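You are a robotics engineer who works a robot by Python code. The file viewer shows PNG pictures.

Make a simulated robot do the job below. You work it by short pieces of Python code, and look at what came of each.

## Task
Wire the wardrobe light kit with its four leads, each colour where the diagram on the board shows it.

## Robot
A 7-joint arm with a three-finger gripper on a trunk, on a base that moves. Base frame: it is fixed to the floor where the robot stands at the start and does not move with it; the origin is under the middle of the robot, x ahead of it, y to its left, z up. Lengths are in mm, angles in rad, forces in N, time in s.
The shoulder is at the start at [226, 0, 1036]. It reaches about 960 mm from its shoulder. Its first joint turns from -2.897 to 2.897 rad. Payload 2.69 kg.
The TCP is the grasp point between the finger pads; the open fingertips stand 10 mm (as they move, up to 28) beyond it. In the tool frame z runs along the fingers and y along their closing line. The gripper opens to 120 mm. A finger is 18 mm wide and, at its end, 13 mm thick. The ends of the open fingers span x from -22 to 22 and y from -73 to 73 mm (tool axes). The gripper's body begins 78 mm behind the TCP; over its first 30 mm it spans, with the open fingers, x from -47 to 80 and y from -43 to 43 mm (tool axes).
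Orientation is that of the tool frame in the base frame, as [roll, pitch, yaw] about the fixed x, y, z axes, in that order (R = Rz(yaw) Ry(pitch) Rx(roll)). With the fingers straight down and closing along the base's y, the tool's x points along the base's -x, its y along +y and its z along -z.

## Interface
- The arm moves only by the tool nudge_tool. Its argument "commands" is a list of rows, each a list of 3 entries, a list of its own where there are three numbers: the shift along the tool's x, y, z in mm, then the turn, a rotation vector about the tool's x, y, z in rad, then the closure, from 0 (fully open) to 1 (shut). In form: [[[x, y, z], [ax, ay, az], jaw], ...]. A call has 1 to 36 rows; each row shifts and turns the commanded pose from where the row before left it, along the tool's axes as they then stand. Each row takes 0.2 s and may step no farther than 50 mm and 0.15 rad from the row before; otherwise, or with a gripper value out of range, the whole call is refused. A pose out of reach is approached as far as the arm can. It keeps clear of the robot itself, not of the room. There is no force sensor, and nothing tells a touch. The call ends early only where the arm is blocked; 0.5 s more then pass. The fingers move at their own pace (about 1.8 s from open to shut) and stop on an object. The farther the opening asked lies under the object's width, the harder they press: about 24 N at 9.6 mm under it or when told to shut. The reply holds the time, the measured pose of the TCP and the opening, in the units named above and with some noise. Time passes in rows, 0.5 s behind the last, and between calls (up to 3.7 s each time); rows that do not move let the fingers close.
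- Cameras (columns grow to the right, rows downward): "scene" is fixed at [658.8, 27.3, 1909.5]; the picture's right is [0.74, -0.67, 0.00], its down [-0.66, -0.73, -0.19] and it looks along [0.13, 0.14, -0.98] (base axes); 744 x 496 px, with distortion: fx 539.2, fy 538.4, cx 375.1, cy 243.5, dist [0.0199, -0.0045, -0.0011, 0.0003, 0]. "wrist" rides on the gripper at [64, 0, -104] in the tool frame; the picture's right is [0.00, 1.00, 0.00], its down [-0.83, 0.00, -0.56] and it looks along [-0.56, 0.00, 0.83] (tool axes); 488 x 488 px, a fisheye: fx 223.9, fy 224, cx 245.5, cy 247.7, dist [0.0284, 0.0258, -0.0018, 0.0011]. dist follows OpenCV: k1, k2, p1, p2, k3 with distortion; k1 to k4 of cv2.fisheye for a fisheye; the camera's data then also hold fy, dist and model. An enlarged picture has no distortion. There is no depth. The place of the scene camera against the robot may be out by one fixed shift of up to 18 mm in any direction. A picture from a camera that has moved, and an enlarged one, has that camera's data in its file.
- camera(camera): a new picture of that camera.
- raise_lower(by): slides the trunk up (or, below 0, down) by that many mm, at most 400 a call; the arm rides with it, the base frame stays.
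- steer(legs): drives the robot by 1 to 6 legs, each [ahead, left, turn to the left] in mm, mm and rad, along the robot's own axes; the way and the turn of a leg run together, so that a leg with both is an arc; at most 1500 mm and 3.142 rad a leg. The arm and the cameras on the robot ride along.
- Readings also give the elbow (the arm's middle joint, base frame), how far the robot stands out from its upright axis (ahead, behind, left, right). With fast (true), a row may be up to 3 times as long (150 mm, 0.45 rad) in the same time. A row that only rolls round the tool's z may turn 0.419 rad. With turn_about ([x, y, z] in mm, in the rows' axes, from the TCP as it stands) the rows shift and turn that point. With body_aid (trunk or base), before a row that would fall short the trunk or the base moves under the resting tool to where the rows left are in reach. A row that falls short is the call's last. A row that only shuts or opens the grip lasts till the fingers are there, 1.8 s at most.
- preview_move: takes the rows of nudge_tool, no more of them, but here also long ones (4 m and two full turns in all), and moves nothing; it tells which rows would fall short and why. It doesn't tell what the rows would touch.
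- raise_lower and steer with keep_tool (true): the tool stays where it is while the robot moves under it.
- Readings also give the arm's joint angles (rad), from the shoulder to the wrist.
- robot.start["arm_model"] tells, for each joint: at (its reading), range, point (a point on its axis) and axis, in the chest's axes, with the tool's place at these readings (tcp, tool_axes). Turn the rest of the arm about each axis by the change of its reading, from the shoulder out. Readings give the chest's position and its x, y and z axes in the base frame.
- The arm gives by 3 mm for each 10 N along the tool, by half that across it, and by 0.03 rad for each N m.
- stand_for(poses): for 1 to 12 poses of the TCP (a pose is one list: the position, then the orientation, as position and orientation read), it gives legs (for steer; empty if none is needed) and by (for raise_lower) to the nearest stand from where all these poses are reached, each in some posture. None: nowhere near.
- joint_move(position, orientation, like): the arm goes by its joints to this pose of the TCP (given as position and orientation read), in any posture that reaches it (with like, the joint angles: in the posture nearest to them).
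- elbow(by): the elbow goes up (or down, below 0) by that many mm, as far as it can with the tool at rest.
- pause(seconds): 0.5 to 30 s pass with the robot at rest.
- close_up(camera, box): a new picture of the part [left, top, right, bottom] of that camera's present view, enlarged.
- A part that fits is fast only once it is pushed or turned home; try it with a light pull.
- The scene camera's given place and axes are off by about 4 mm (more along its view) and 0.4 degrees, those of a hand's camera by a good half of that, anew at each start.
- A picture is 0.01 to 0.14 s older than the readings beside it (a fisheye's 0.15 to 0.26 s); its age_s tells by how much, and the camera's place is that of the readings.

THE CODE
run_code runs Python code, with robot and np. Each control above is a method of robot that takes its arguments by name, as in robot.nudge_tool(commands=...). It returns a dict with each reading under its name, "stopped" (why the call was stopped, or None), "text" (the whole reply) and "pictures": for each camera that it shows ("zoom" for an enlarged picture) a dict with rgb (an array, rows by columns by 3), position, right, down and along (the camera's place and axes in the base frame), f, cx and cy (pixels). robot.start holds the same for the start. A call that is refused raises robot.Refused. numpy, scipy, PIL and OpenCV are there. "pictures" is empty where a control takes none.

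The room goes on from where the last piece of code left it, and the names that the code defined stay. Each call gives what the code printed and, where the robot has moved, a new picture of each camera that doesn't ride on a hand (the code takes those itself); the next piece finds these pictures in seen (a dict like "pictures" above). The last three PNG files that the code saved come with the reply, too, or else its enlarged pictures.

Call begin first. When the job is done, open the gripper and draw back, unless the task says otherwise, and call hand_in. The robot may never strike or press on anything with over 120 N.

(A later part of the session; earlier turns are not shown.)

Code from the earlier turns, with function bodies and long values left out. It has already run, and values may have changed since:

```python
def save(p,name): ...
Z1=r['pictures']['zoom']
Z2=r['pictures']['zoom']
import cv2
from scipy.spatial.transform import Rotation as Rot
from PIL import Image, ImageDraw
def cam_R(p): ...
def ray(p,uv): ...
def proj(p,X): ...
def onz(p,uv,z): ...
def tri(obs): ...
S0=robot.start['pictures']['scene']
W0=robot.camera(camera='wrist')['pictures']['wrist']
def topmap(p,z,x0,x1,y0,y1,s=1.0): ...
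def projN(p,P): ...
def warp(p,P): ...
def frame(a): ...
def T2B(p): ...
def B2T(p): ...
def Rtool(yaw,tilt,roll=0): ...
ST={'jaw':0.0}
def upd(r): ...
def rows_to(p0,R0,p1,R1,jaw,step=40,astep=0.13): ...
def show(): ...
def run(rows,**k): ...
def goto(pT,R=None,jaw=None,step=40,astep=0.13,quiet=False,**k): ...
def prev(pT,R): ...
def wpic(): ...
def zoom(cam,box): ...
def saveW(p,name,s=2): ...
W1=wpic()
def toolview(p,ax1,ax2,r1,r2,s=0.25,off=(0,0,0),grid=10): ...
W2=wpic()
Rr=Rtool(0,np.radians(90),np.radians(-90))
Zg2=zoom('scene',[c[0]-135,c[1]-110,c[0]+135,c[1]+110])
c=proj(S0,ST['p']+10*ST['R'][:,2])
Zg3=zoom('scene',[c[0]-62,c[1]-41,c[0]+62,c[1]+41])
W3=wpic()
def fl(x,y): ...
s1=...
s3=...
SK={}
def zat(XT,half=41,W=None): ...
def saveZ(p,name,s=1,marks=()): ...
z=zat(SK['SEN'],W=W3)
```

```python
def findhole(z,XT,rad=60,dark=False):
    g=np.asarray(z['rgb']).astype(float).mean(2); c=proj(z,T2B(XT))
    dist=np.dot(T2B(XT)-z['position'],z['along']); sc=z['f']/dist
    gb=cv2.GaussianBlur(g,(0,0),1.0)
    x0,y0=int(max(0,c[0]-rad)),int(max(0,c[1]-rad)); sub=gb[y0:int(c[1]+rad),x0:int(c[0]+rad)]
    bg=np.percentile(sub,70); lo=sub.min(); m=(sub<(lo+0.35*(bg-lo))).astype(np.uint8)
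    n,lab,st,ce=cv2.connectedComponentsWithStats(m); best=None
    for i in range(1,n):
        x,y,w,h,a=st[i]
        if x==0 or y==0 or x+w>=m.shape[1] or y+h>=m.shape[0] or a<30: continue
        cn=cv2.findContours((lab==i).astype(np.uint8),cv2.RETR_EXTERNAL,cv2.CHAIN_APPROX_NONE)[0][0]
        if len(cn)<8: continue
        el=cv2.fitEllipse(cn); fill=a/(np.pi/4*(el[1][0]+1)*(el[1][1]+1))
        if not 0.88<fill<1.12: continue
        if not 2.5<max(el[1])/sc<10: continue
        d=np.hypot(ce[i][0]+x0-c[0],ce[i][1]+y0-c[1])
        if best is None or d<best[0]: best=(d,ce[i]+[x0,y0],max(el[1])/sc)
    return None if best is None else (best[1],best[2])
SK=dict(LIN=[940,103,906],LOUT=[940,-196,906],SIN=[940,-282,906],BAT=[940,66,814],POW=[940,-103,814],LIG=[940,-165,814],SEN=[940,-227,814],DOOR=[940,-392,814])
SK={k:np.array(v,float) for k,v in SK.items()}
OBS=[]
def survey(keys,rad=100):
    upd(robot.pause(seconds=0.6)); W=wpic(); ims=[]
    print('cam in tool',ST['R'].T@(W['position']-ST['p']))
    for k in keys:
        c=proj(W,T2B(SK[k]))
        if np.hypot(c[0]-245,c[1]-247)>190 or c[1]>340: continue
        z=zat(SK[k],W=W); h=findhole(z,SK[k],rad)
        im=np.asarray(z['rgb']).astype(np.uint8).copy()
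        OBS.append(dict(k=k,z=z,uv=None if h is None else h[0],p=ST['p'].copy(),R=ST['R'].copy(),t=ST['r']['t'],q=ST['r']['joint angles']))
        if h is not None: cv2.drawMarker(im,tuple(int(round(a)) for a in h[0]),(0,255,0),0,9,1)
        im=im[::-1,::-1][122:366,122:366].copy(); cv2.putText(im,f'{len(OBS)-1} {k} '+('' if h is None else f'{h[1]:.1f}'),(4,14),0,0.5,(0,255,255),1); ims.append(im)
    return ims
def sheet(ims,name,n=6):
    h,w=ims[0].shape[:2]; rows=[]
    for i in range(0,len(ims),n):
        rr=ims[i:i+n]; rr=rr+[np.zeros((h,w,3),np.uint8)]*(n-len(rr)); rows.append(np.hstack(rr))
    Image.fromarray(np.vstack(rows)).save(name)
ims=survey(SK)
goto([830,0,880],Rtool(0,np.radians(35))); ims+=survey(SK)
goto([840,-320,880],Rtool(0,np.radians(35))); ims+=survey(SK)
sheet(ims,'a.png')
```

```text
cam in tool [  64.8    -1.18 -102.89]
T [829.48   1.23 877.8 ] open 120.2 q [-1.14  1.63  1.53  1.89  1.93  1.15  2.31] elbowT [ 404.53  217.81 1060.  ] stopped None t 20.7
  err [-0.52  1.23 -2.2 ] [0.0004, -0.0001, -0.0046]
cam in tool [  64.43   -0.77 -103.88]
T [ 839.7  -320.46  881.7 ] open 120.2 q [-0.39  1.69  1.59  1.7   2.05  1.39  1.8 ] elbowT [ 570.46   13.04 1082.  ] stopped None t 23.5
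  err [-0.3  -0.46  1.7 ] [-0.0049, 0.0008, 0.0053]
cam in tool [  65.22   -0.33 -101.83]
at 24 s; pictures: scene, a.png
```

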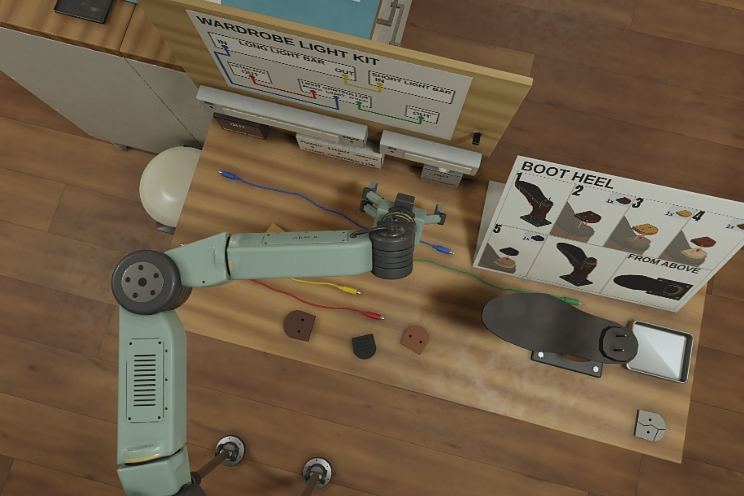

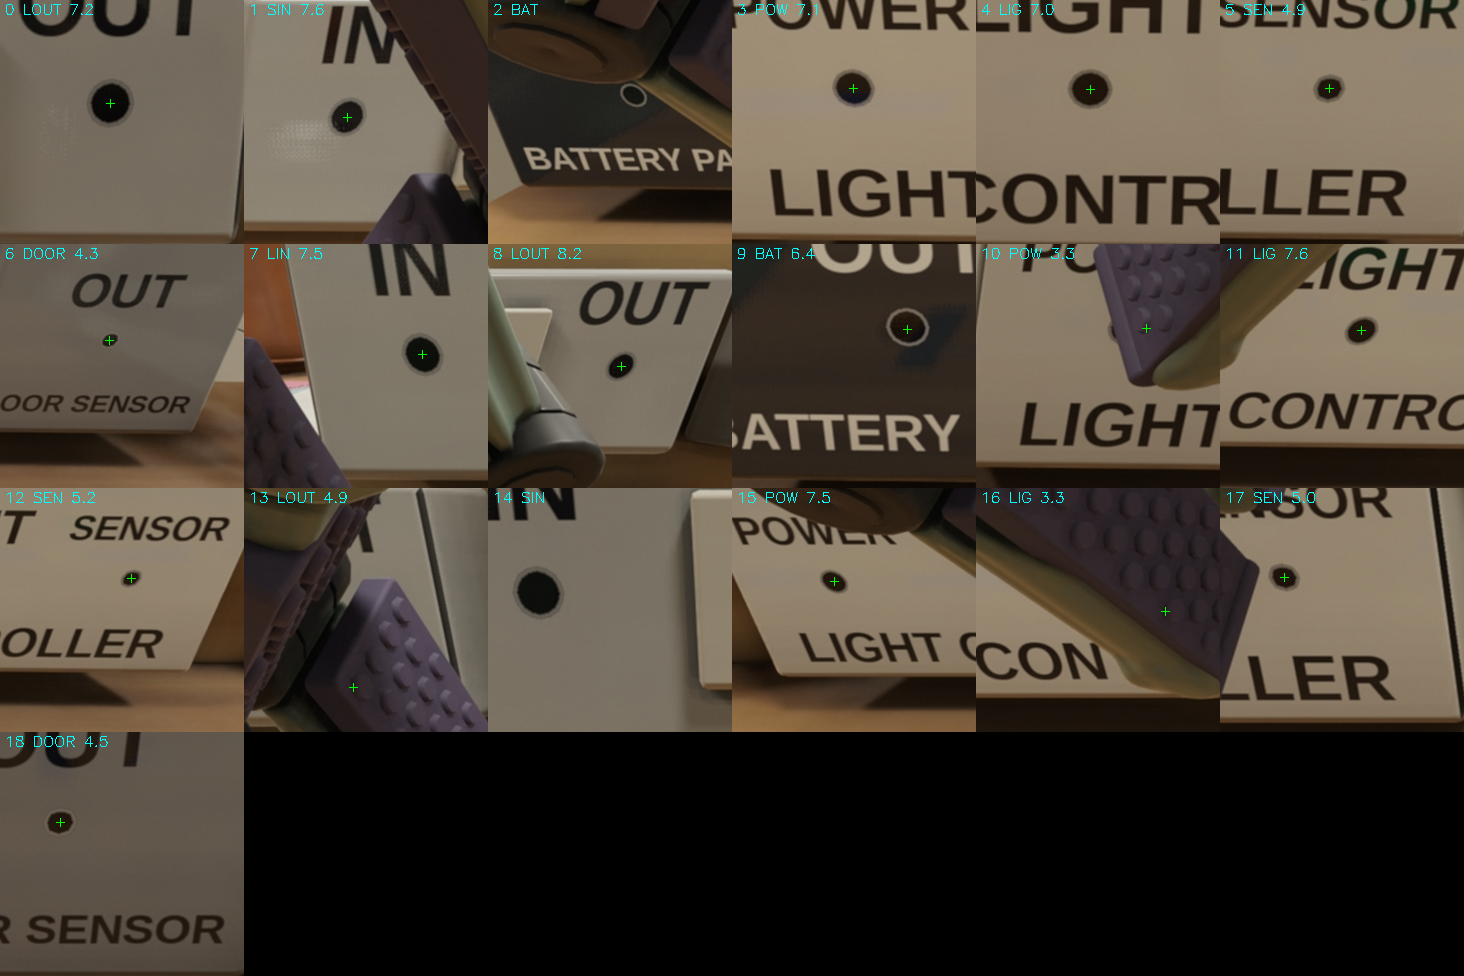

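```python
for i in (10,13,16): OBS[i]['uv']=None
OBS[14]['uv']=findhole(OBS[14]['z'],SK['SIN'],130)[0]
def retri():
    for k in SK:
        o=[(x['z'],x['uv']) for x in OBS if x['k']==k and x['uv'] is not None]
        if len(o)>=2:
            X,e=tri(o); SK[k]=B2T(X); print(k,SK[k],np.round(e,2))
retri()
SK['LIN']=B2T(ray(OBS[7]['z'],OBS[7]['uv'])[0]); o,d=ray(OBS[7]['z'],OBS[7]['uv']); o,d=B2T(o),B2T(d); SK['LIN']=o+d*(SK['LOUT'][0]-o[0])/d[0]
o,d=ray(OBS[9]['z'],OBS[9]['uv']); o,d=B2T(o),B2T(d); SK['BAT']=o+d*(SK['POW'][0]-o[0])/d[0]
print(SK)
ims=[]
for p,t,y in [([865,-300,850],10,0),([865,-165,850],10,0),([865,60,870],10,0),([860,-230,940],10,0)]:
    goto(p,Rtool(np.radians(y),np.radians(t))); ims+=survey(SK,60)
sheet(ims,'a.png')
```

```text
LOUT [ 921.79 -193.56  914.63] [0.61 0.61]
SIN [ 918.27 -272.63  914.04] [0.28 0.28]
POW [ 921.23 -105.41  828.63] [0.08 0.08]
LIG [ 921.9  -163.56  828.9 ] [0.5 0.5]
SEN [ 920.09 -221.13  829.47] [0.54 0.77 0.43]
DOOR [ 916.41 -376.08  830.52] [0.15 0.15]
{'LIN': array([921.79,  88.16, 914.63]), 'LOUT': array([ 921.79, -193.56,  914.63]), 'SIN': array([ 918.27, -272.63,  914.04]), 'BAT': array([921.23,  52.92, 829.33]), 'POW': array([ 921.23, -105.41,  828.63]), 'LIG': array([ 921.9 , -163.56,  828.9 ]), 'SEN': array([ 920.09, -221.13,  829.47]), 'DOOR': array([ 916.41, -376.08,  830.52])}
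T [ 864.77 -301.03  849.6 ] open 120.2 q [-0.26  1.62  1.53  1.21  1.67  1.53  2.22] elbowT [ 581.08  -30.54 1060.  ] stopped None t 25.3
  err [-0.23 -1.03 -0.4 ] [0.0007, 0.0085, 0.0063]
cam in tool [  63.12   -0.94 -103.11]
T [ 864.99 -165.52  848.3 ] open 120.2 q [-0.56  1.61  1.5   1.38  1.68  1.52  2.34] elbowT [ 548.72   72.29 1052.6 ] stopped None t 27.1
  err [-0.01 -0.52 -1.7 ] [0.002, -0.0015, -0.0035]
cam in tool [  64.1    -0.5  -103.46]
T [864.43  61.19 867.9 ] open 120.2 q [-0.88  1.61  1.46  1.28  1.62  1.52  2.76] elbowT [ 481.42  164.21 1056.1 ] stopped None t 29.3
  err [-0.57  1.19 -2.1 ] [0.0075, -0.0015, -0.0006]
cam in tool [  63.82   -1.5  -104.58]
T [ 860.18 -227.32  940.2 ] open 120.2 q [-0.41  1.75  1.44  1.27  1.57  1.63  2.29] elbowT [ 562.82   18.53 1103.9 ] stopped None t 31.8
  err [0.18 2.68 0.2 ] [-0.0034, -0.0005, -0.0045]
cam in tool [  62.91   -2.13 -103.9 ]
at 32 s; pictures: scene, a.png
```

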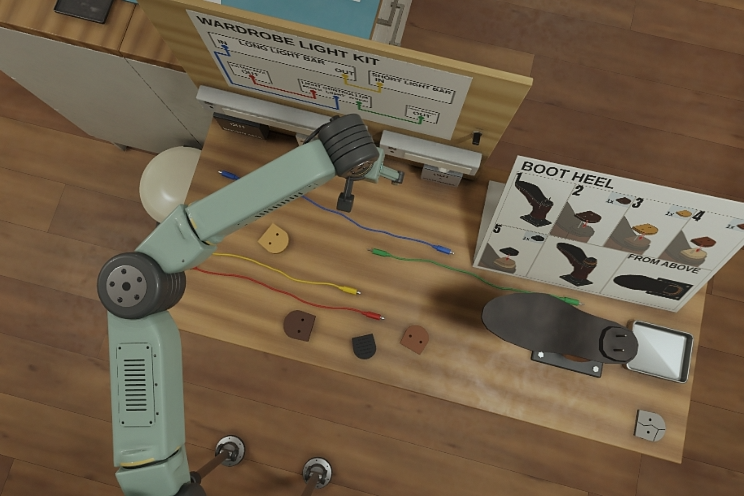

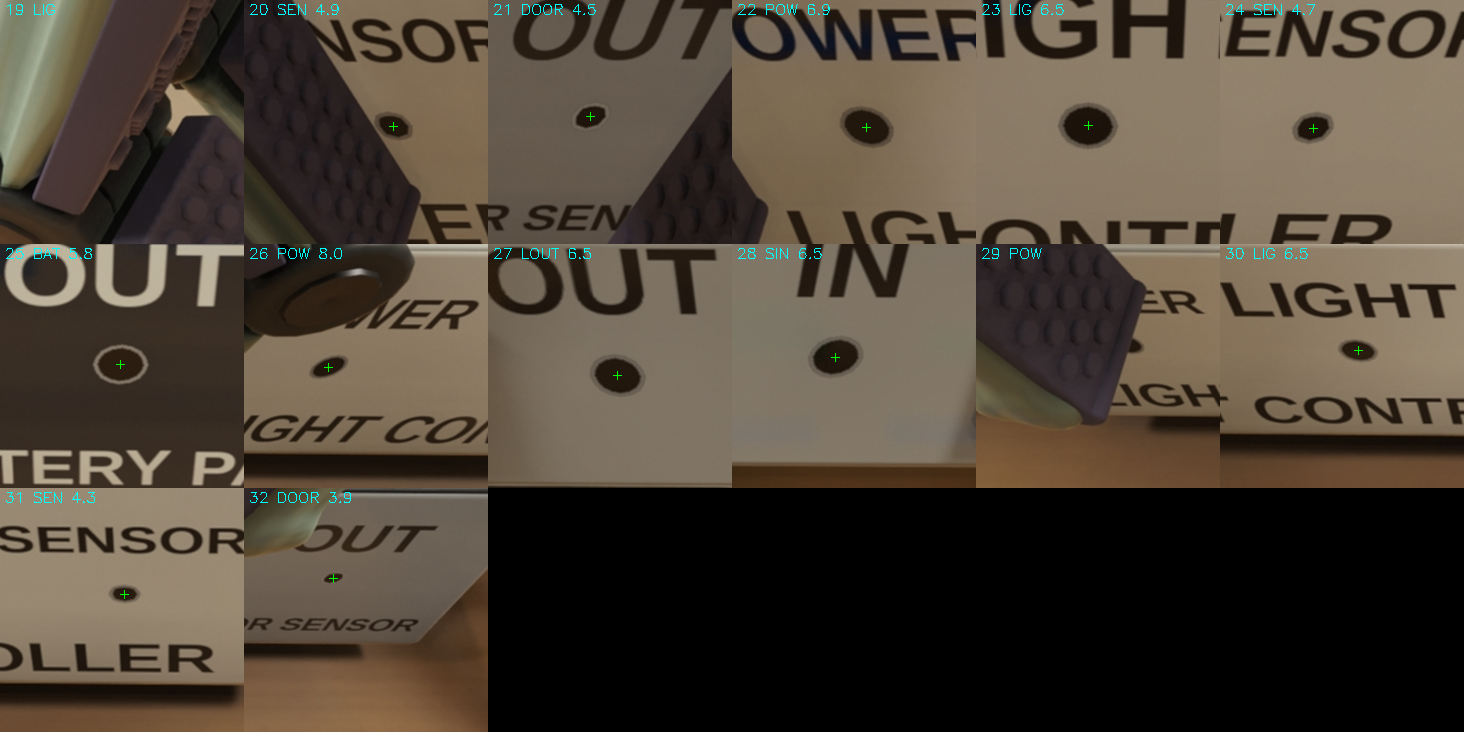

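```python
from scipy.optimize import least_squares
keys=list(SK)
RC0=np.array([[0,1,0],[-0.8311,0,-0.5561],[-0.5561,0,0.8311]])  # rows: right, down, along in tool
PC0=np.array([64,0,-104.])
def campose(o,src,m):
    if src=='cam': Rc=cam_R(o['z']); pc=np.array(o['z']['position'],float)
    elif src=='tcp': Rc=RC0@o['R'].T; pc=o['p']+o['R']@PC0
    return Rot.from_rotvec(m[3:6]).as_matrix()@Rc, pc+Rc.T@m[:3]
def fit(src):
    ob=[o for o in OBS if o['uv'] is not None]
    def res(x):
        m=x[:6]; out=[]
        for o in ob:
            Rc,pc=campose(o,src,m); X=T2B(x[6+3*keys.index(o['k']):][:3]); c=Rc@(X-pc); z=o['z']
            uv=z['f']*c[:2]/c[2]+[z['cx'],z['cy']]
            out+=list((uv-o['uv'])/z['f']*c[2])
        out+=list(m[:3]/2*0.5)+list(m[3:]/0.004*0.5)
        out+=[(x[6]-x[9])*0.1]
        return np.array(out)
    s=least_squares(res,np.r_[np.zeros(6),np.concatenate([SK[k] for k in keys])])
    rr=res(s.x)[:-7].reshape(-1,2)
    print(src,'rms',np.sqrt((rr**2).mean()),'mount',s.x[:3],np.round(s.x[3:6],4).tolist())
    for i,k in enumerate(keys): print('  ',k,s.x[6+3*i:9+3*i])
    for o,e in zip(ob,rr): print(o['t'],o['k'],e,end=' | ')
    print()
    return s.x
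xa=fit('cam'); xb=fit('tcp')
for o in OBS[::4]:
    print(o['t'],np.round(Rot.from_matrix(cam_R(o['z'])@o['R']@RC0.T).as_rotvec(),4).tolist())
```

```text
cam rms 0.38072202288080925 mount [-0.05 -0.53  2.36] [0.0004, -0.0036, -0.0021]
   LIN [923.21  88.52 913.66]
   LOUT [ 923.21 -192.41  912.91]
   SIN [ 921.65 -272.09  912.82]
   BAT [921.7   53.38 828.89]
   POW [ 922.99 -104.14  827.6 ]
   LIG [ 923.38 -162.13  827.53]
   SEN [ 922.85 -220.09  827.71]
   DOOR [ 921.1  -376.82  828.19]
19.3 LOUT [0.48 0.23] | 19.3 SIN [0.5  0.19] | 19.3 POW [ 0.44 -0.08] | 19.3 LIG [0.57 0.17] | 19.3 SEN [0.78 0.31] | 19.3 DOOR [0.38 0.68] | 21.3 LIN [-0.  0.] | 21.3 LOUT [-0.3  -0.51] | 21.3 BAT [ 0.04 -0.04] | 21.3 LIG [-0.17 -0.56] | 21.3 SEN [-0.18 -0.48] | 24.1 SIN [-0.31  0.3 ] | 24.1 POW [ 0.06 -0.19] | 24.1 SEN [-0.55  0.08] | 24.1 DOOR [-0.84  0.21] | 25.9 SEN [ 0.31 -0.54] | 25.9 DOOR [ 0.7 -0.6] | 27.7 POW [-0.41 -0.19] | 27.7 LIG [-0.52  0.23] | 27.7 SEN [-0.53  0.4 ] | 29.9 BAT [-0.04  0.04] | 29.9 POW [-0.1   0.52] | 32.4 LOUT [-0.18  0.31] | 32.4 SIN [-0.19 -0.52] | 32.4 LIG [0.12 0.19] | 32.4 SEN [0.17 0.1 ] | 32.4 DOOR [-0.24 -0.29] | 
tcp rms 0.36676541109168653 mount [-0.17 -1.72 -0.7 ] [0.0043, -0.0022, 0.0066]
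   LIN [918.52  87.57 914.37]
   LOUT [ 918.52 -191.43  915.34]
   SIN [ 918.2  -271.34  915.47]
   BAT [920.7   53.39 828.79]
   POW [ 920.42 -104.18  829.47]
   LIG [ 919.36 -162.04  830.35]
   SEN [ 919.28 -220.09  830.58]
   DOOR [ 918.24 -376.78  831.3 ]
19.3 LOUT [0.53 0.3 ] | 19.3 SIN [0.48 0.16] | 19.3 POW [0.06 0.06] | 19.3 LIG [0.36 0.35] | 19.3 SEN [0.31 0.48] | 19.3 DOOR [0.43 0.74] | 21.3 LIN [0. 0.] | 21.3 LOUT [-0.29 -0.53] | 21.3 BAT [ 0.28 -0.23] | 21.3 LIG [-0.22 -0.37] | 21.3 SEN [ 0.12 -0.3 ] | 24.1 SIN [ 0.33 -0.2 ] | 24.1 POW [ 0.05 -0.19] | 24.1 SEN [ 0.18 -0.11] | 24.1 DOOR [-0.22 -0.31] | 25.9 SEN [ 0.29 -0.22] | 25.9 DOOR [ 0.74 -0.68] | 27.7 POW [-0.1  -0.05] | 27.7 LIG [-0.   -0.31] | 27.7 SEN [-0.35 -0.36] | 29.9 BAT [-0.28  0.25] | 29.9 POW [-0.01  0.2 ] | 32.4 LOUT [-0.25  0.26] | 32.4 SIN [-0.82 -0.05] | 32.4 LIG [-0.13  0.4 ] | 32.4 SEN [-0.55  0.47] | 32.4 DOOR [-0.95  0.13] | 
19.3 [0.0003, -0.0016, 0.0044]
19.3 [0.0003, -0.0016, 0.0044]
21.3 [-0.0002, -0.0039, 0.0038]
21.3 [-0.0002, -0.0039, 0.0038]
24.1 [-0.0011, -0.0011, 0.0028]
25.9 [-0.0022, -0.0029, 0.0026]
27.7 [0.0003, -0.0041, 0.0001]
32.4 [-0.0002, -0.003, 0.0037]
32.4 [-0.0002, -0.003, 0.0037]
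at 32 s; pictures: none, as the robot has not moved
```

```python
for i,k in enumerate(keys): SK[k]=(xa[6+3*i:9+3*i]+xb[6+3*i:9+3*i])/2
AM=robot.start['arm_model']
def fk(q,allpts=False):
    T=np.eye(4); pts=[]
    for i in range(7):
        ax=np.array(AM['axis'][i],float); ax/=np.linalg.norm(ax); p=np.array(AM['point'][i],float)
        pts.append((T@np.r_[p,1])[:3])
        R=Rot.from_rotvec(ax*(q[i]-AM['at'][i])).as_matrix(); M=np.eye(4); M[:3,:3]=R; M[:3,3]=p-R@p; T=T@M
    C=np.array(ST['r']['chest axes'],float).T; c=np.array(ST['r']['chest position'],float)
    p=c+C@(T@np.r_[AM['tcp'],1])[:3]; R=C@T[:3,:3]@np.array(AM['tool_axes'],float).T
    if allpts: return p,R,[c+C@x for x in pts]
    return p,R
goto([760,-227,1000],Rtool(0,np.radians(10)))
goto([640,-200,1080],Rtool(0,np.radians(30)))
q=np.array(ST['r']['joint angles']); print(B2T(fk(q)[0]))
q2=q.copy(); q2[4]-=np.pi; q2[5]*=-1; q2[6]-=np.pi
print(q2,B2T(fk(q2)[0]))
for s in np.linspace(0,1,9):
    qq=q+(q2-q)*s; print(round(s,2),B2T(fk(qq)[0]))
```

```text
T [ 760.45 -229.07 1000.5 ] open 120.2 q [-0.58  1.84  1.31  1.63  1.44  1.72  2.06] elbowT [ 534.91   67.84 1138.6 ] stopped None t 33.5
  err [ 0.45 -2.07  0.5 ] [-0.0022, -0.0065, -0.0035]
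T [ 642.93 -199.99 1081.  ] open 120.2 q [-0.87  1.94  0.99  2.15  1.45  1.72  1.79] elbowT [ 456.97  143.54 1182.8 ] stopped None t 34.7
  err [2.93 0.01 1.  ] [-0.0004, 0.0076, 0.0091]
[ 641.34 -200.2  1081.77]
[-0.87  1.94  0.99  2.15 -1.69 -1.72 -1.35] [ 641.3  -200.24 1081.54]
0.0 [ 641.34 -200.2  1081.77]
0.12 [ 566.5  -311.84 1083.42]
0.25 [ 499.97 -393.56 1154.67]
0.38 [ 491.13 -431.56 1260.43]
0.5 [ 551.06 -427.63 1340.7 ]
0.62 [ 644.95 -393.13 1347.75]
0.75 [ 714.06 -340.07 1276.18]
0.88 [ 713.48 -275.13 1166.75]
1.0 [ 641.3  -200.24 1081.54]
at 35 s; pictures: scene
```

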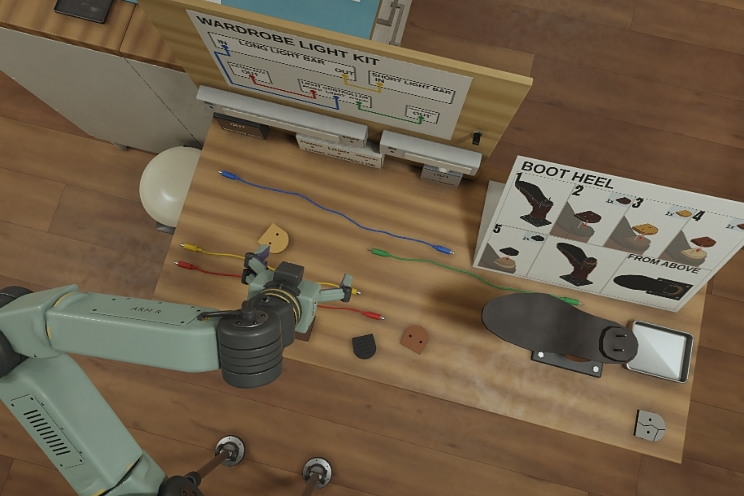

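```python
def jm(qq):
    p,R=fk(qq)
    U_,_,Vt=np.linalg.svd(R); R=U_@Vt
    r=upd(robot.joint_move(position=p.tolist(),orientation=Rot.from_matrix(R).as_euler('xyz').tolist(),like=[float(a) for a in qq])); show()
for s in (0.33,0.66,1.0):
    try: jm(q+(q2-q)*s)
    except robot.Refused as e: print('refused',e); break
```

```text
T [ 485.95 -423.03 1222.7 ] open 120.2 q [-0.86  1.92  0.98  2.15  0.45  0.6   0.72] elbowT [ 462.1   138.97 1179.4 ] stopped None t 36.8
T [ 668.94 -381.56 1335.6 ] open 120.2 q [-0.88  1.97  1.    2.15 -0.6  -0.53 -0.33] elbowT [ 454.01  141.77 1191.2 ] stopped None t 38.9
T [ 641.24 -201.28 1080.1 ] open 120.2 q [-0.86  1.92  0.99  2.16 -1.68 -1.73 -1.36] elbowT [ 462.91  142.39 1180.5 ] stopped None t 41.0
at 41 s; pictures: scene
```

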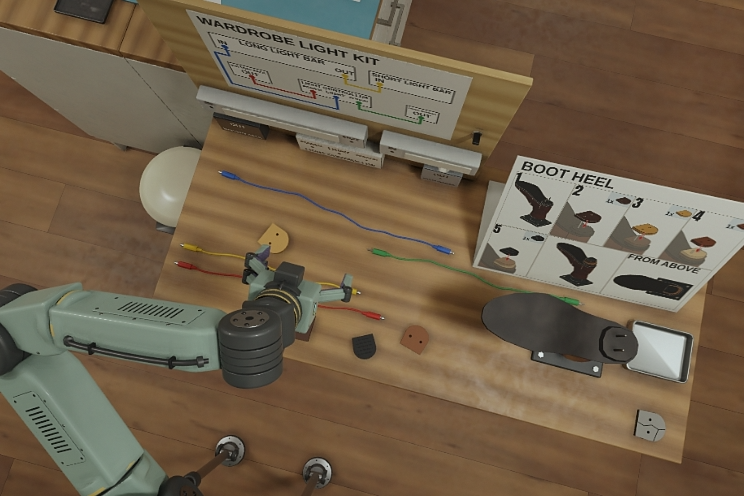

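```python
sobs=[(Z1,(107,162),'LIN'),(Z1,(247,269),'BAT'),(Z1,(606,358),'POW'),(Z2,(57,184),'LOUT'),(Z2,(258,233),'SIN'),(Z2,(131,275),'SEN'),(Z2,(498,366),'DOOR')]
SM=np.zeros(6)
def fixS(p,m=None):
    m=SM if m is None else m
    p=dict(p); Rm=Rot.from_rotvec(m[3:]).as_matrix()
    p['position']=np.array(p['position'])+m[:3]
    for k in ('right','down','along'): p[k]=Rm@np.array(p[k])
    return p
def sres(m):
    out=[]
    for z,uv,k in sobs: out+=list((proj(fixS(z,m),T2B(SK[k]))-uv)/z['f']*1100)
    return np.r_[out,m[:3]/10,m[3:]/0.005]
s=least_squares(sres,np.zeros(6)); SM=s.x; print(SM[:3],SM[3:]*1000,sres(SM))
for nm,uv in dict(blueL=(229,176),blueR=(443,250),greenL=(380,253),greenR=(570,301),yL=(190,247),yR=(350,290),rL=(185,266),rR=(373,315),tFL=(147,320)).items(): print(nm,B2T(onz(fixS(S0),uv,766)))
goto([780,-40,1000],Rtool(np.radians(45),np.radians(10)),jaw=0.65)
goto([820,50,880],Rtool(np.radians(90),np.radians(10)),jaw=0.65)
upd(robot.pause(seconds=0.6))
W4=wpic(); saveW(W4,'a.png')
```

```text
[ -9.11   1.39 -17.11] [-1.06  2.28 -0.83] [ 0.2   0.35 -0.18  0.1   0.57 -0.59 -0.02 -0.41 -0.46  0.42  0.16 -0.18
 -0.32  0.37 -0.91  0.14 -1.71 -0.21  0.46 -0.17]
blueL [832.81  67.01 766.  ]
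blueR [ 789.08 -421.05  766.  ]
greenL [ 749.61 -293.23  766.  ]
greenR [ 749.41 -700.65  766.  ]
yL [661.87 100.23 766.  ]
yR [ 657.77 -251.87  766.  ]
rL [620.43  97.74 766.  ]
rR [ 619.37 -311.45  766.  ]
tFL [493.59 138.11 766.  ]
T [781.15 -40.49 998.9 ] open 41.6 q [-0.85  1.82  1.32  1.56 -1.65 -1.82 -1.51] elbowT [ 477.69  142.86 1131.8 ] stopped None t 42.9
  err [ 1.15 -0.49 -1.1 ] [-0.0068, 0.0066, -0.0071]
T [818.68  50.91 880.7 ] open 41.6 q [-0.85  1.68  1.51  1.36 -1.5  -1.73 -2.05] elbowT [ 485.91  149.9  1077.9 ] stopped None t 44.6
  err [-1.32  0.91  0.7 ] [0.0068, 0.0005, 0.0012]
at 45 s; pictures: scene, a.png
```

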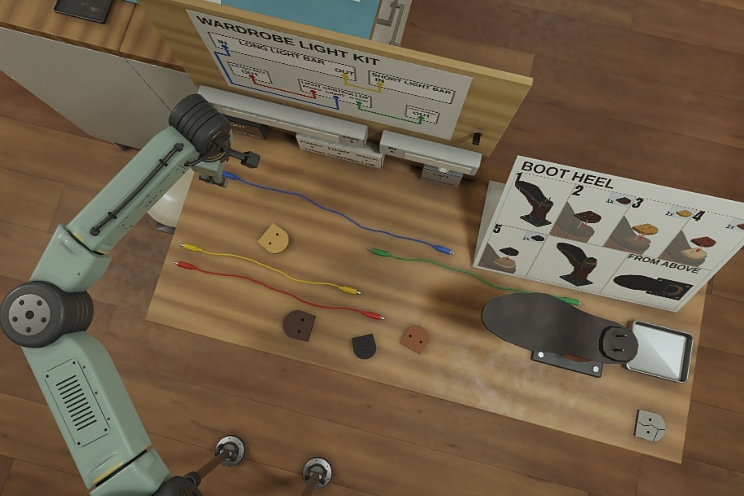

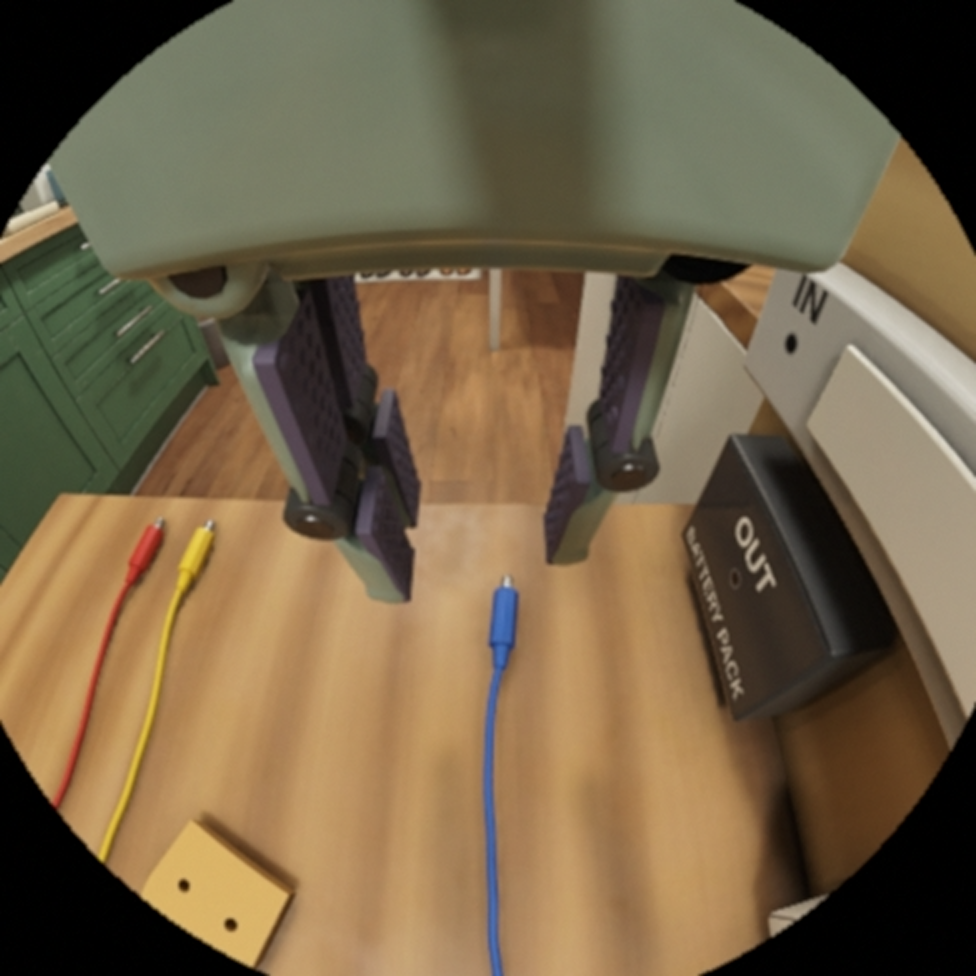

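```python
def snap(XT,half=41,wait=0.6):
    upd(robot.pause(seconds=wait)); W=wpic(); z=zat(XT,half,W)
    return dict(z=z,W=W,p=ST['p'].copy(),R=ST['R'].copy(),t=ST['r']['t'],q=ST['r']['joint angles'],open=ST['r']['opening'])
P0=np.array([832,65,768.])
V=[snap(P0)]
goto([750,70,840],Rtool(np.radians(90),np.radians(10))); V.append(snap(P0))
goto([830,60,830],Rtool(np.radians(90),np.radians(10))); V.append(snap(P0))
for v,n in zip(V,'abc'): saveZ(v['z'],n+'.png',2,marks=[P0])
```

```text
T [751.9  70.  842.8] open 41.6 q [-1.05  1.63  1.53  1.66 -1.49 -1.7  -2.15] elbowT [ 428.88  201.7  1060.5 ] stopped None t 46.9
  err [1.9 0.  2.8] [0.0049, -0.0015, -0.0037]
T [828.71  60.36 827.9 ] open 41.6 q [-0.83  1.62  1.56  1.3  -1.46 -1.68 -2.02] elbowT [ 491.64  146.61 1051.9 ] stopped None t 48.3
  err [-1.29  0.36 -2.1 ] [-0.012, -0.0035, 0.0031]
at 49 s; pictures: scene, a.png, b.png, c.png
```

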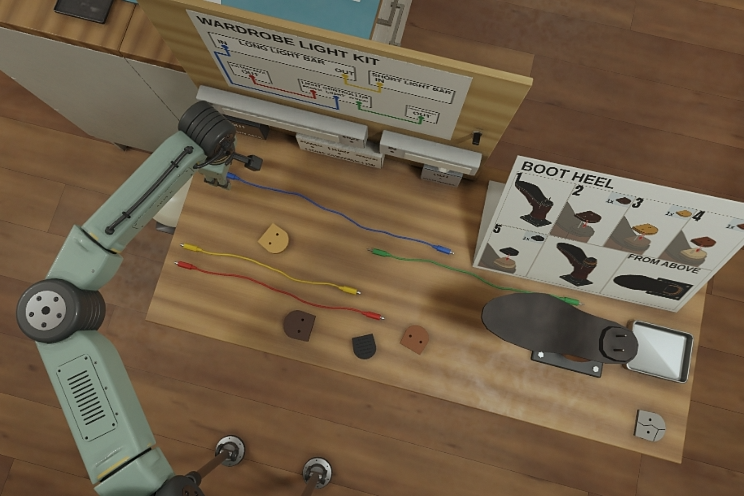

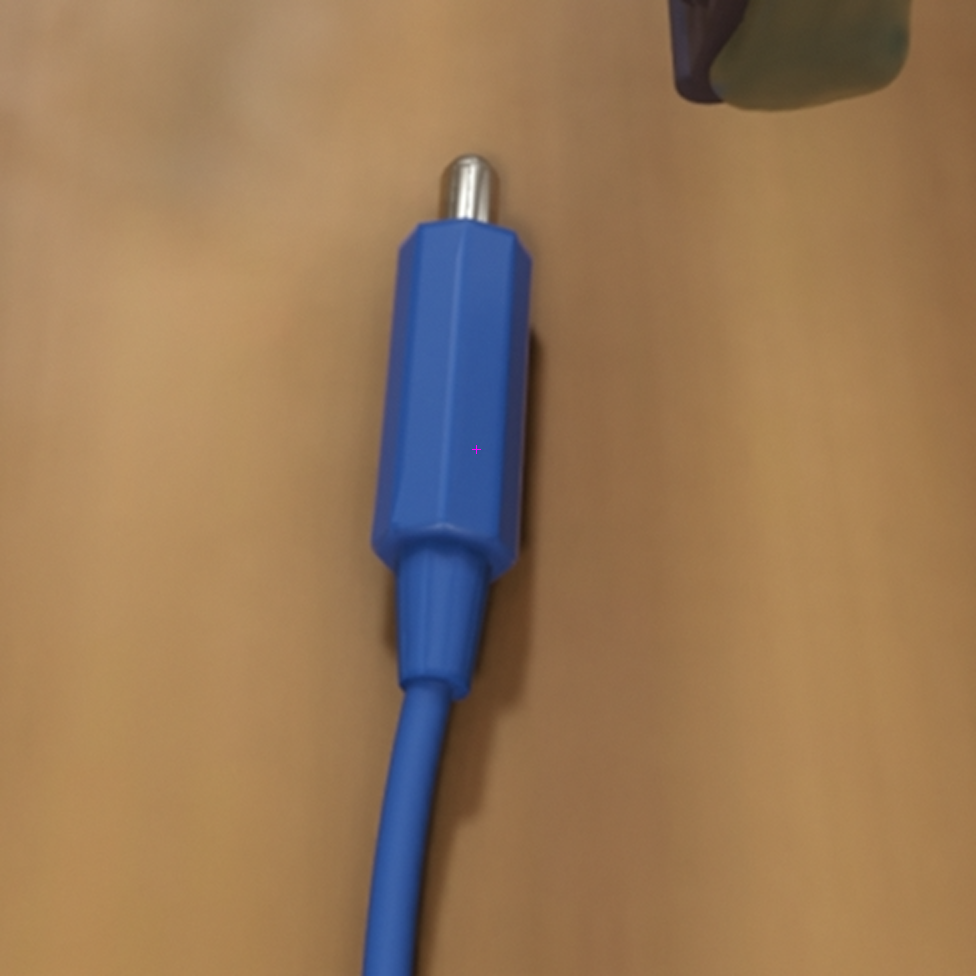

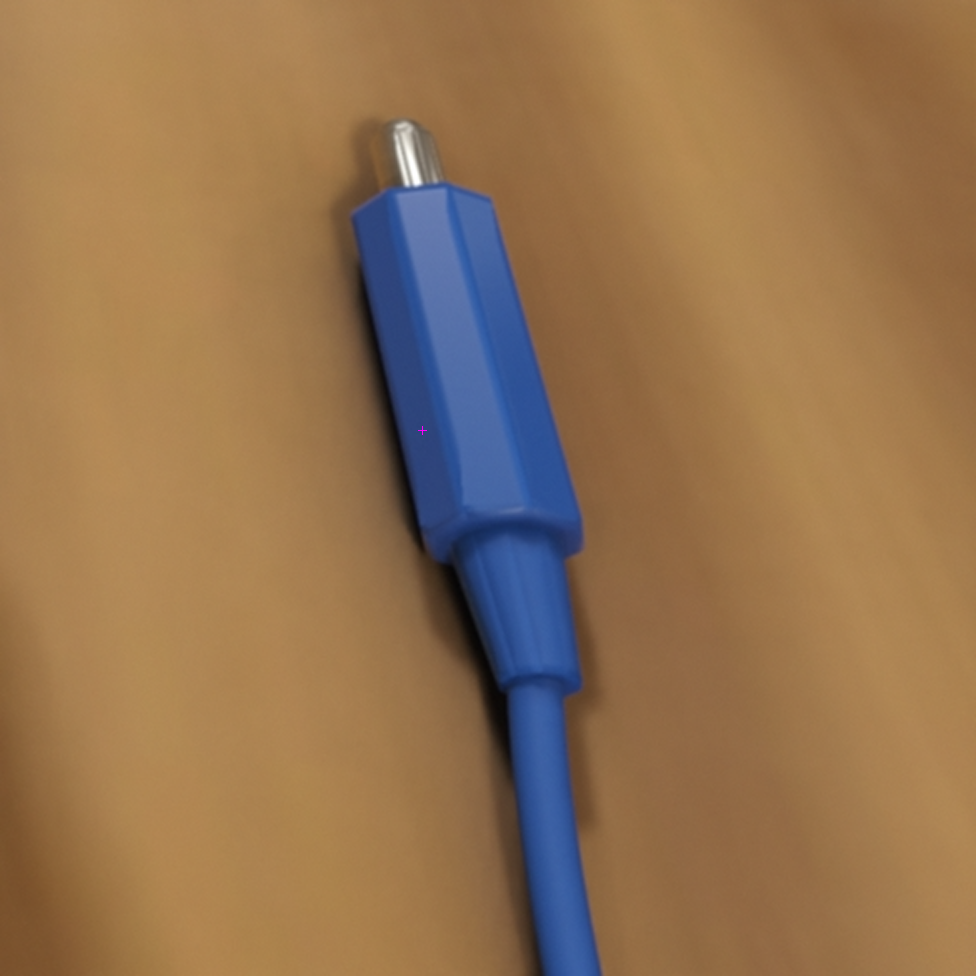

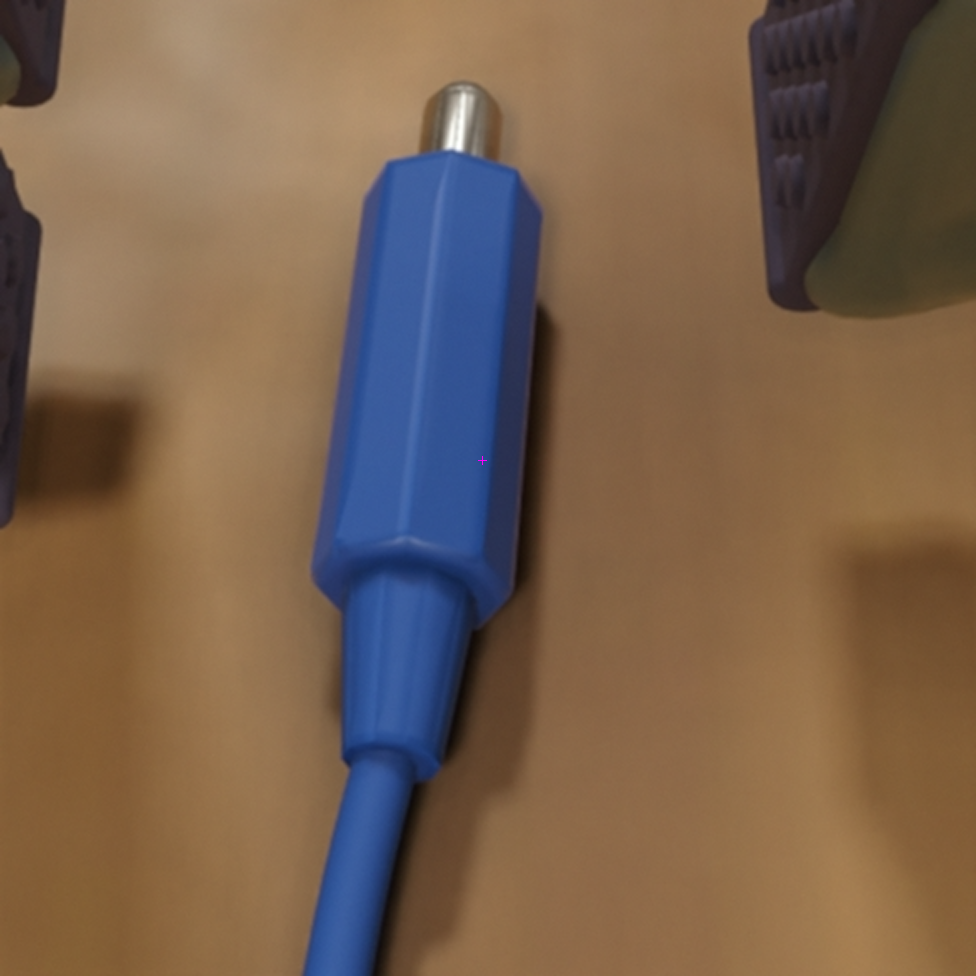

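```python
def uz(x,y,s=2): return (487-((x+0.5)/s-0.5),487-((y+0.5)/s-0.5))
def corr(v,src):
    x=xa if src=='cam' else xb
    Rc,pc=campose(v,src,x[:6]); z=dict(v['z']); z['position']=pc; z['right'],z['down'],z['along']=Rc
    return z
pts=dict(ftop=[(471,220),(446,183),(451,150)],rtop=[(443,523),(526,508),(408,537)],fL=[(421,225),(395,188),(387,161)],fR=[(517,232),(493,198),(517,170)],tip=[(471,160),(401,125),(463,88)],sr=[(428,678),(546,676),(383,747)],rL=[(391,529),(463,509),(336,543)])
for src in ('cam','tcp'):
    for k,uv in pts.items():
        X,e=tri([(corr(v,src),uz(*a)) for v,a in zip(V,uv)]); print(src,k,B2T(X),np.round(e,2))
for v in V: print(B2T(v['p']),v['R'].T@(v['z']['position']-v['p']))
```

```text
cam ftop [829.79  77.79 786.59] [0.43 0.7  0.81]
cam rtop [826.93  50.51 786.12] [0.25 0.51 0.75]
cam fL [825.52  77.49 786.07] [0.3  0.78 0.89]
cam fR [834.02  77.26 785.23] [0.29 0.66 0.81]
cam tip [830.49  86.86 781.55] [0.24 0.6  0.68]
cam sr [825.59  39.47 783.16] [0.28 0.54 0.81]
cam rL [822.76  50.72 784.93] [0.18 0.65 0.72]
tcp ftop [829.73  71.5  795.13] [0.43 0.47 0.8 ]
tcp rtop [826.94  45.06 794.75] [0.7  0.32 0.81]
tcp fL [825.62  71.21 794.61] [0.57 0.55 0.95]
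tcp fR [833.82  70.96 793.88] [0.58 0.44 0.87]
tcp tip [830.44  80.3  790.27] [0.59 0.4  0.8 ]
tcp sr [825.64  34.4  791.91] [0.69 0.34 0.83]
tcp rL [822.92  45.28 793.57] [0.57 0.43 0.77]
[818.7   51.14 881.  ] [  63.7    -1.52 -102.16]
[752.2   69.92 842.8 ] [  63.13    1.99 -102.58]
[828.54  60.47 828.2 ] [  64.34   -0.28 -102.19]
at 49 s; pictures: none, as the robot has not moved
```

```python
def onu(p,uv,u):
    o,d=ray(p,uv); o,d=B2T(o),B2T(d); return o+d*(u-o[0])/d[0]
for nm,xy in dict(bartop=(603,305),barbot=(602,402),difTR=(502,324),difBR=(502,384),conTL=(324,455),conTR=(659,455),conBL=(338,570),conBR=(646,570)).items():
    print(nm,onu(W3,fl(*xy),922))
# diffuser's left top corner and the diagram's dots, by triangulation
print('dif',[B2T(tri([(W4,fl(850,347)),(fixS(Z1),(158,167))])[0])], tri([(W4,fl(850,347)),(fixS(Z1),(158,167))])[1])
print('LIN',[B2T(tri([(W4,fl(791,343)),(fixS(Z1),(107,162))])[0])])
print('BAT',[B2T(tri([(W4,fl(735,578)),(fixS(Z1),(247,269))])[0])])
X,e=tri([(W1,fl(448,417)),(W2,fl(354,831)),(fixS(Z1),(610,84))]); print('board',B2T(X),e)
X,e=tri([(W1,fl(681,420)),(W2,fl(673,826)),(fixS(Z2),(402,65))]); print('board',B2T(X),e)
X,e=tri([(W4,fl(184,885)),(W1,fl(300,940))]); print('heel',B2T(X),e)
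X,e=tri([(W4,fl(231,924)),(W1,fl(331,906))]); print('heel',B2T(X),e)
# bundle adjustment with free poses
ts=sorted(set(o['t'] for o in OBS)); ob=[o for o in OBS if o['uv'] is not None]
first={t:[o for o in OBS if o['t']==t][0] for t in ts}
def ba(x,verbose=False):
    mc=x[:6]; mt=x[6:12]; S=x[12:36].reshape(8,3); D=x[36:].reshape(-1,6); out=[]; cams={}
    for t,d in zip(ts,D):
        Rc,pc=campose(first[t],'cam',mc); Rc2=Rot.from_rotvec(d[3:]).as_matrix()@Rc; pc2=pc+d[:3]; cams[t]=(Rc2,pc2)
        Rt,pt=campose(first[t],'tcp',mt); e=Rot.from_matrix(Rc2@Rt.T).as_rotvec()
        out+=list(d[:3]/0.8)+list(d[3:]/0.002)+list((pc2-pt)/0.8)+list(e/0.002)
        if verbose: print(t,'cam',d[:3],d[3:]*1000,'tcp',pc2-pt,e*1000)
    ee=[]
    for o in ob:
        Rc,pc=cams[o['t']]; c=Rc@(T2B(S[keys.index(o['k'])])-pc); z=o['z']
        ee+=list((z['f']*c[:2]/c[2]+[z['cx'],z['cy']]-o['uv'])/0.4)
    out+=ee
    if verbose: print('pix rms',np.sqrt(np.mean(np.square(ee)))*0.4)
    g=dict(zip(keys,S))
    out+=list((g['POW']+g['SEN']-2*g['LIG'])/0.02)+[(g[k][2]-g['LIG'][2])/0.05 for k in ('POW','SEN','BAT','DOOR')]+[(g[k][2]-g['LOUT'][2])/0.05 for k in ('LIN','SIN')]+[(g['LIN'][0]-g['LOUT'][0])/1]
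    out+=list(mc[:3]/2)+list(mc[3:]/0.004)+list(mt[:3]/2)+list(mt[3:]/0.004)
    return np.array(out)
s=least_squares(ba,np.r_[np.zeros(12),np.concatenate([SK[k] for k in keys]),np.zeros(6*len(ts))],x_scale='jac'); ba(s.x,True)
print(s.x[:3],s.x[3:6]*1000,s.x[6:9],s.x[9:12]*1000); print(dict(zip(keys,s.x[12:36].reshape(8,3)))); XBA=s.x
```

```text
bartop [ 922.   -216.32  933.72]
barbot [ 922.   -218.74  886.54]
difTR [ 922.   -168.77  922.79]
difBR [ 922.   -169.21  894.14]
conTL [922.   -77.36 857.94]
conTR [ 922.   -252.51  859.71]
conBL [922.   -76.06 787.41]
conBR [ 922.   -256.5   788.98]
dif [array([919.21,  62.53, 927.77])] [0.29152843598383343, 0.2915284359837005]
LIN [array([921.43,  88.62, 913.36])]
BAT [array([922.18,  53.78, 826.82])]
board [ 949.55 -122.27 1029.4 ] [0.5538400654958133, 0.7849242892129076, 0.9509107606365677]
board [ 948.57 -313.43 1029.35] [0.4660980080421234, 0.8329745592055035, 1.1932552040314945]
heel [708.71 -65.33 788.48] [0.3311343523439467, 0.3311343523439206]
heel [730.65 -74.85 788.52] [0.2282111294706923, 0.22821112947072042]
19.3 cam [0.12 0.91 0.61] [-0.36 -0.67  0.24] tcp [-0.06  0.61 -0.22] [0.24 0.65 1.79]
21.3 cam [ 0.5   0.13 -0.16] [-0.33  0.83 -1.57] tcp [-0.13  0.02  0.02] [-0.23 -0.21 -0.62]
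24.1 cam [ 0.14 -0.86  0.91] [ 0.34 -0.64 -0.7 ] tcp [-0.3  -0.3  -1.03] [-0.54  1.11 -0.73]
25.9 cam [-0.59  0.19 -0.79] [ 0.3  -0.71 -0.12] tcp [ 0.18  0.79 -0.91] [-1.6  -0.68 -0.4 ]
27.7 cam [-0.23 -0.46  0.2 ] [-0.4   0.45  1.21] tcp [-0.57 -0.04  0.26] [ 0.15 -0.72 -1.54]
29.9 cam [ 0.22  0.19 -0.53] [-0.39  0.92  1.52] tcp [ 0.5  -0.19  0.69] [ 0.99 -0.63  1.96]
32.4 cam [-0.64 -0.31  0.12] [ 0.85 -1.04 -0.63] tcp [ 0.83 -0.66  0.82] [ 0.94 -1.12  0.23]
pix rms 0.12849562648657956
[ 0.48 -0.26  0.34] [ 0.07 -3.49 -0.16] [-0.55 -0.65  0.81] [-0.2  -6.39  2.71]
{'LIN': array([921.61,  88.56, 914.28]), 'LOUT': array([ 921.37, -191.35,  914.27]), 'SIN': array([ 921.17, -271.41,  914.27]), 'BAT': array([921.52,  53.77, 829.08]), 'POW': array([ 921.66, -103.32,  829.06]), 'LIG': array([ 921.43, -161.38,  829.09]), 'SEN': array([ 921.21, -219.44,  829.11]), 'DOOR': array([ 920.6 , -376.66,  829.09])}
at 49 s; pictures: none, as the robot has not moved
```

```python
MC=XBA[:6].copy(); MT=XBA[6:12].copy(); SK=dict(zip(keys,XBA[12:36].reshape(8,3).copy()))
def C(z):
    z=dict(z); Rc=cam_R(z); z['position']=np.array(z['position'])+Rc.T@MC[:3]
    z['right'],z['down'],z['along']=Rot.from_rotvec(MC[3:]).as_matrix()@Rc; return z
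RCT=Rot.from_rotvec(MT[3:]).as_matrix()@RC0; PCT=PC0+RC0.T@MT[:3]
def Ct(z):
    z=dict(z); z['position']=PCT.copy(); z['right'],z['down'],z['along']=RCT; return z
TILT=np.radians(6)
goto([829,58,826],Rtool(np.radians(84),TILT),jaw=0.75)
upd(robot.pause(seconds=1.0)); show()
W=wpic()
def ztool(X,half=41):
    c=proj(Ct(W0),X); return zoom('wrist',[c[0]-half,c[1]-half,c[0]+half,c[1]+half])
def drawT(z,pts=(),lines=(),s=2,col=(255,0,255),im=None):
    # z: camera dict; pts in that camera's frame of reference
    if im is None: im=saveZ(z,None,s)
    f=lambda X: ((487-proj(z,X))+0.5)*s-0.5
    for m in pts: cv2.drawMarker(im,tuple(int(round(a)) for a in f(m)),col,0,9,1)
    for a,b in lines: cv2.line(im,tuple(int(round(x*16)) for x in f(a)),tuple(int(round(x*16)) for x in f(b)),col,1,cv2.LINE_AA,4)
    return im
def padlines(w,zt=27.7):
    L=[]
    for x0,x1,y in ((-22,-4,w/2),(4,22,w/2),(-9,9,-w/2)):
        c=[np.array(a,float) for a in ((x0,y,zt),(x1,y,zt),(x1,y,zt-48),(x0,y,zt-48))]
        L+=[(c[i],c[(i+1)%4]) for i in range(4)]
    return L
zf=ztool([0,0,20],55)
Image.fromarray(drawT(Ct(zf),lines=padlines(ST['r']['opening']))).save('a.png')
Image.fromarray(saveZ(zf,None,2)).save('b.png')
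```

```text
T [829.83  58.79 826.  ] open 29.6 q [-0.86  1.62  1.55  1.31 -1.51 -1.63 -1.9 ] elbowT [ 486.03  156.28 1047.8 ] stopped None t 49.6
  err [0.83 0.79 0.  ] [0.0025, 0.0037, -0.0005]
T [829.8   58.92 825.8 ] open 29.6 q [-0.86  1.62  1.55  1.31 -1.51 -1.63 -1.9 ] elbowT [ 486.03  156.28 1047.8 ] stopped None t 50.6
at 51 s; pictures: scene, a.png, b.png
```

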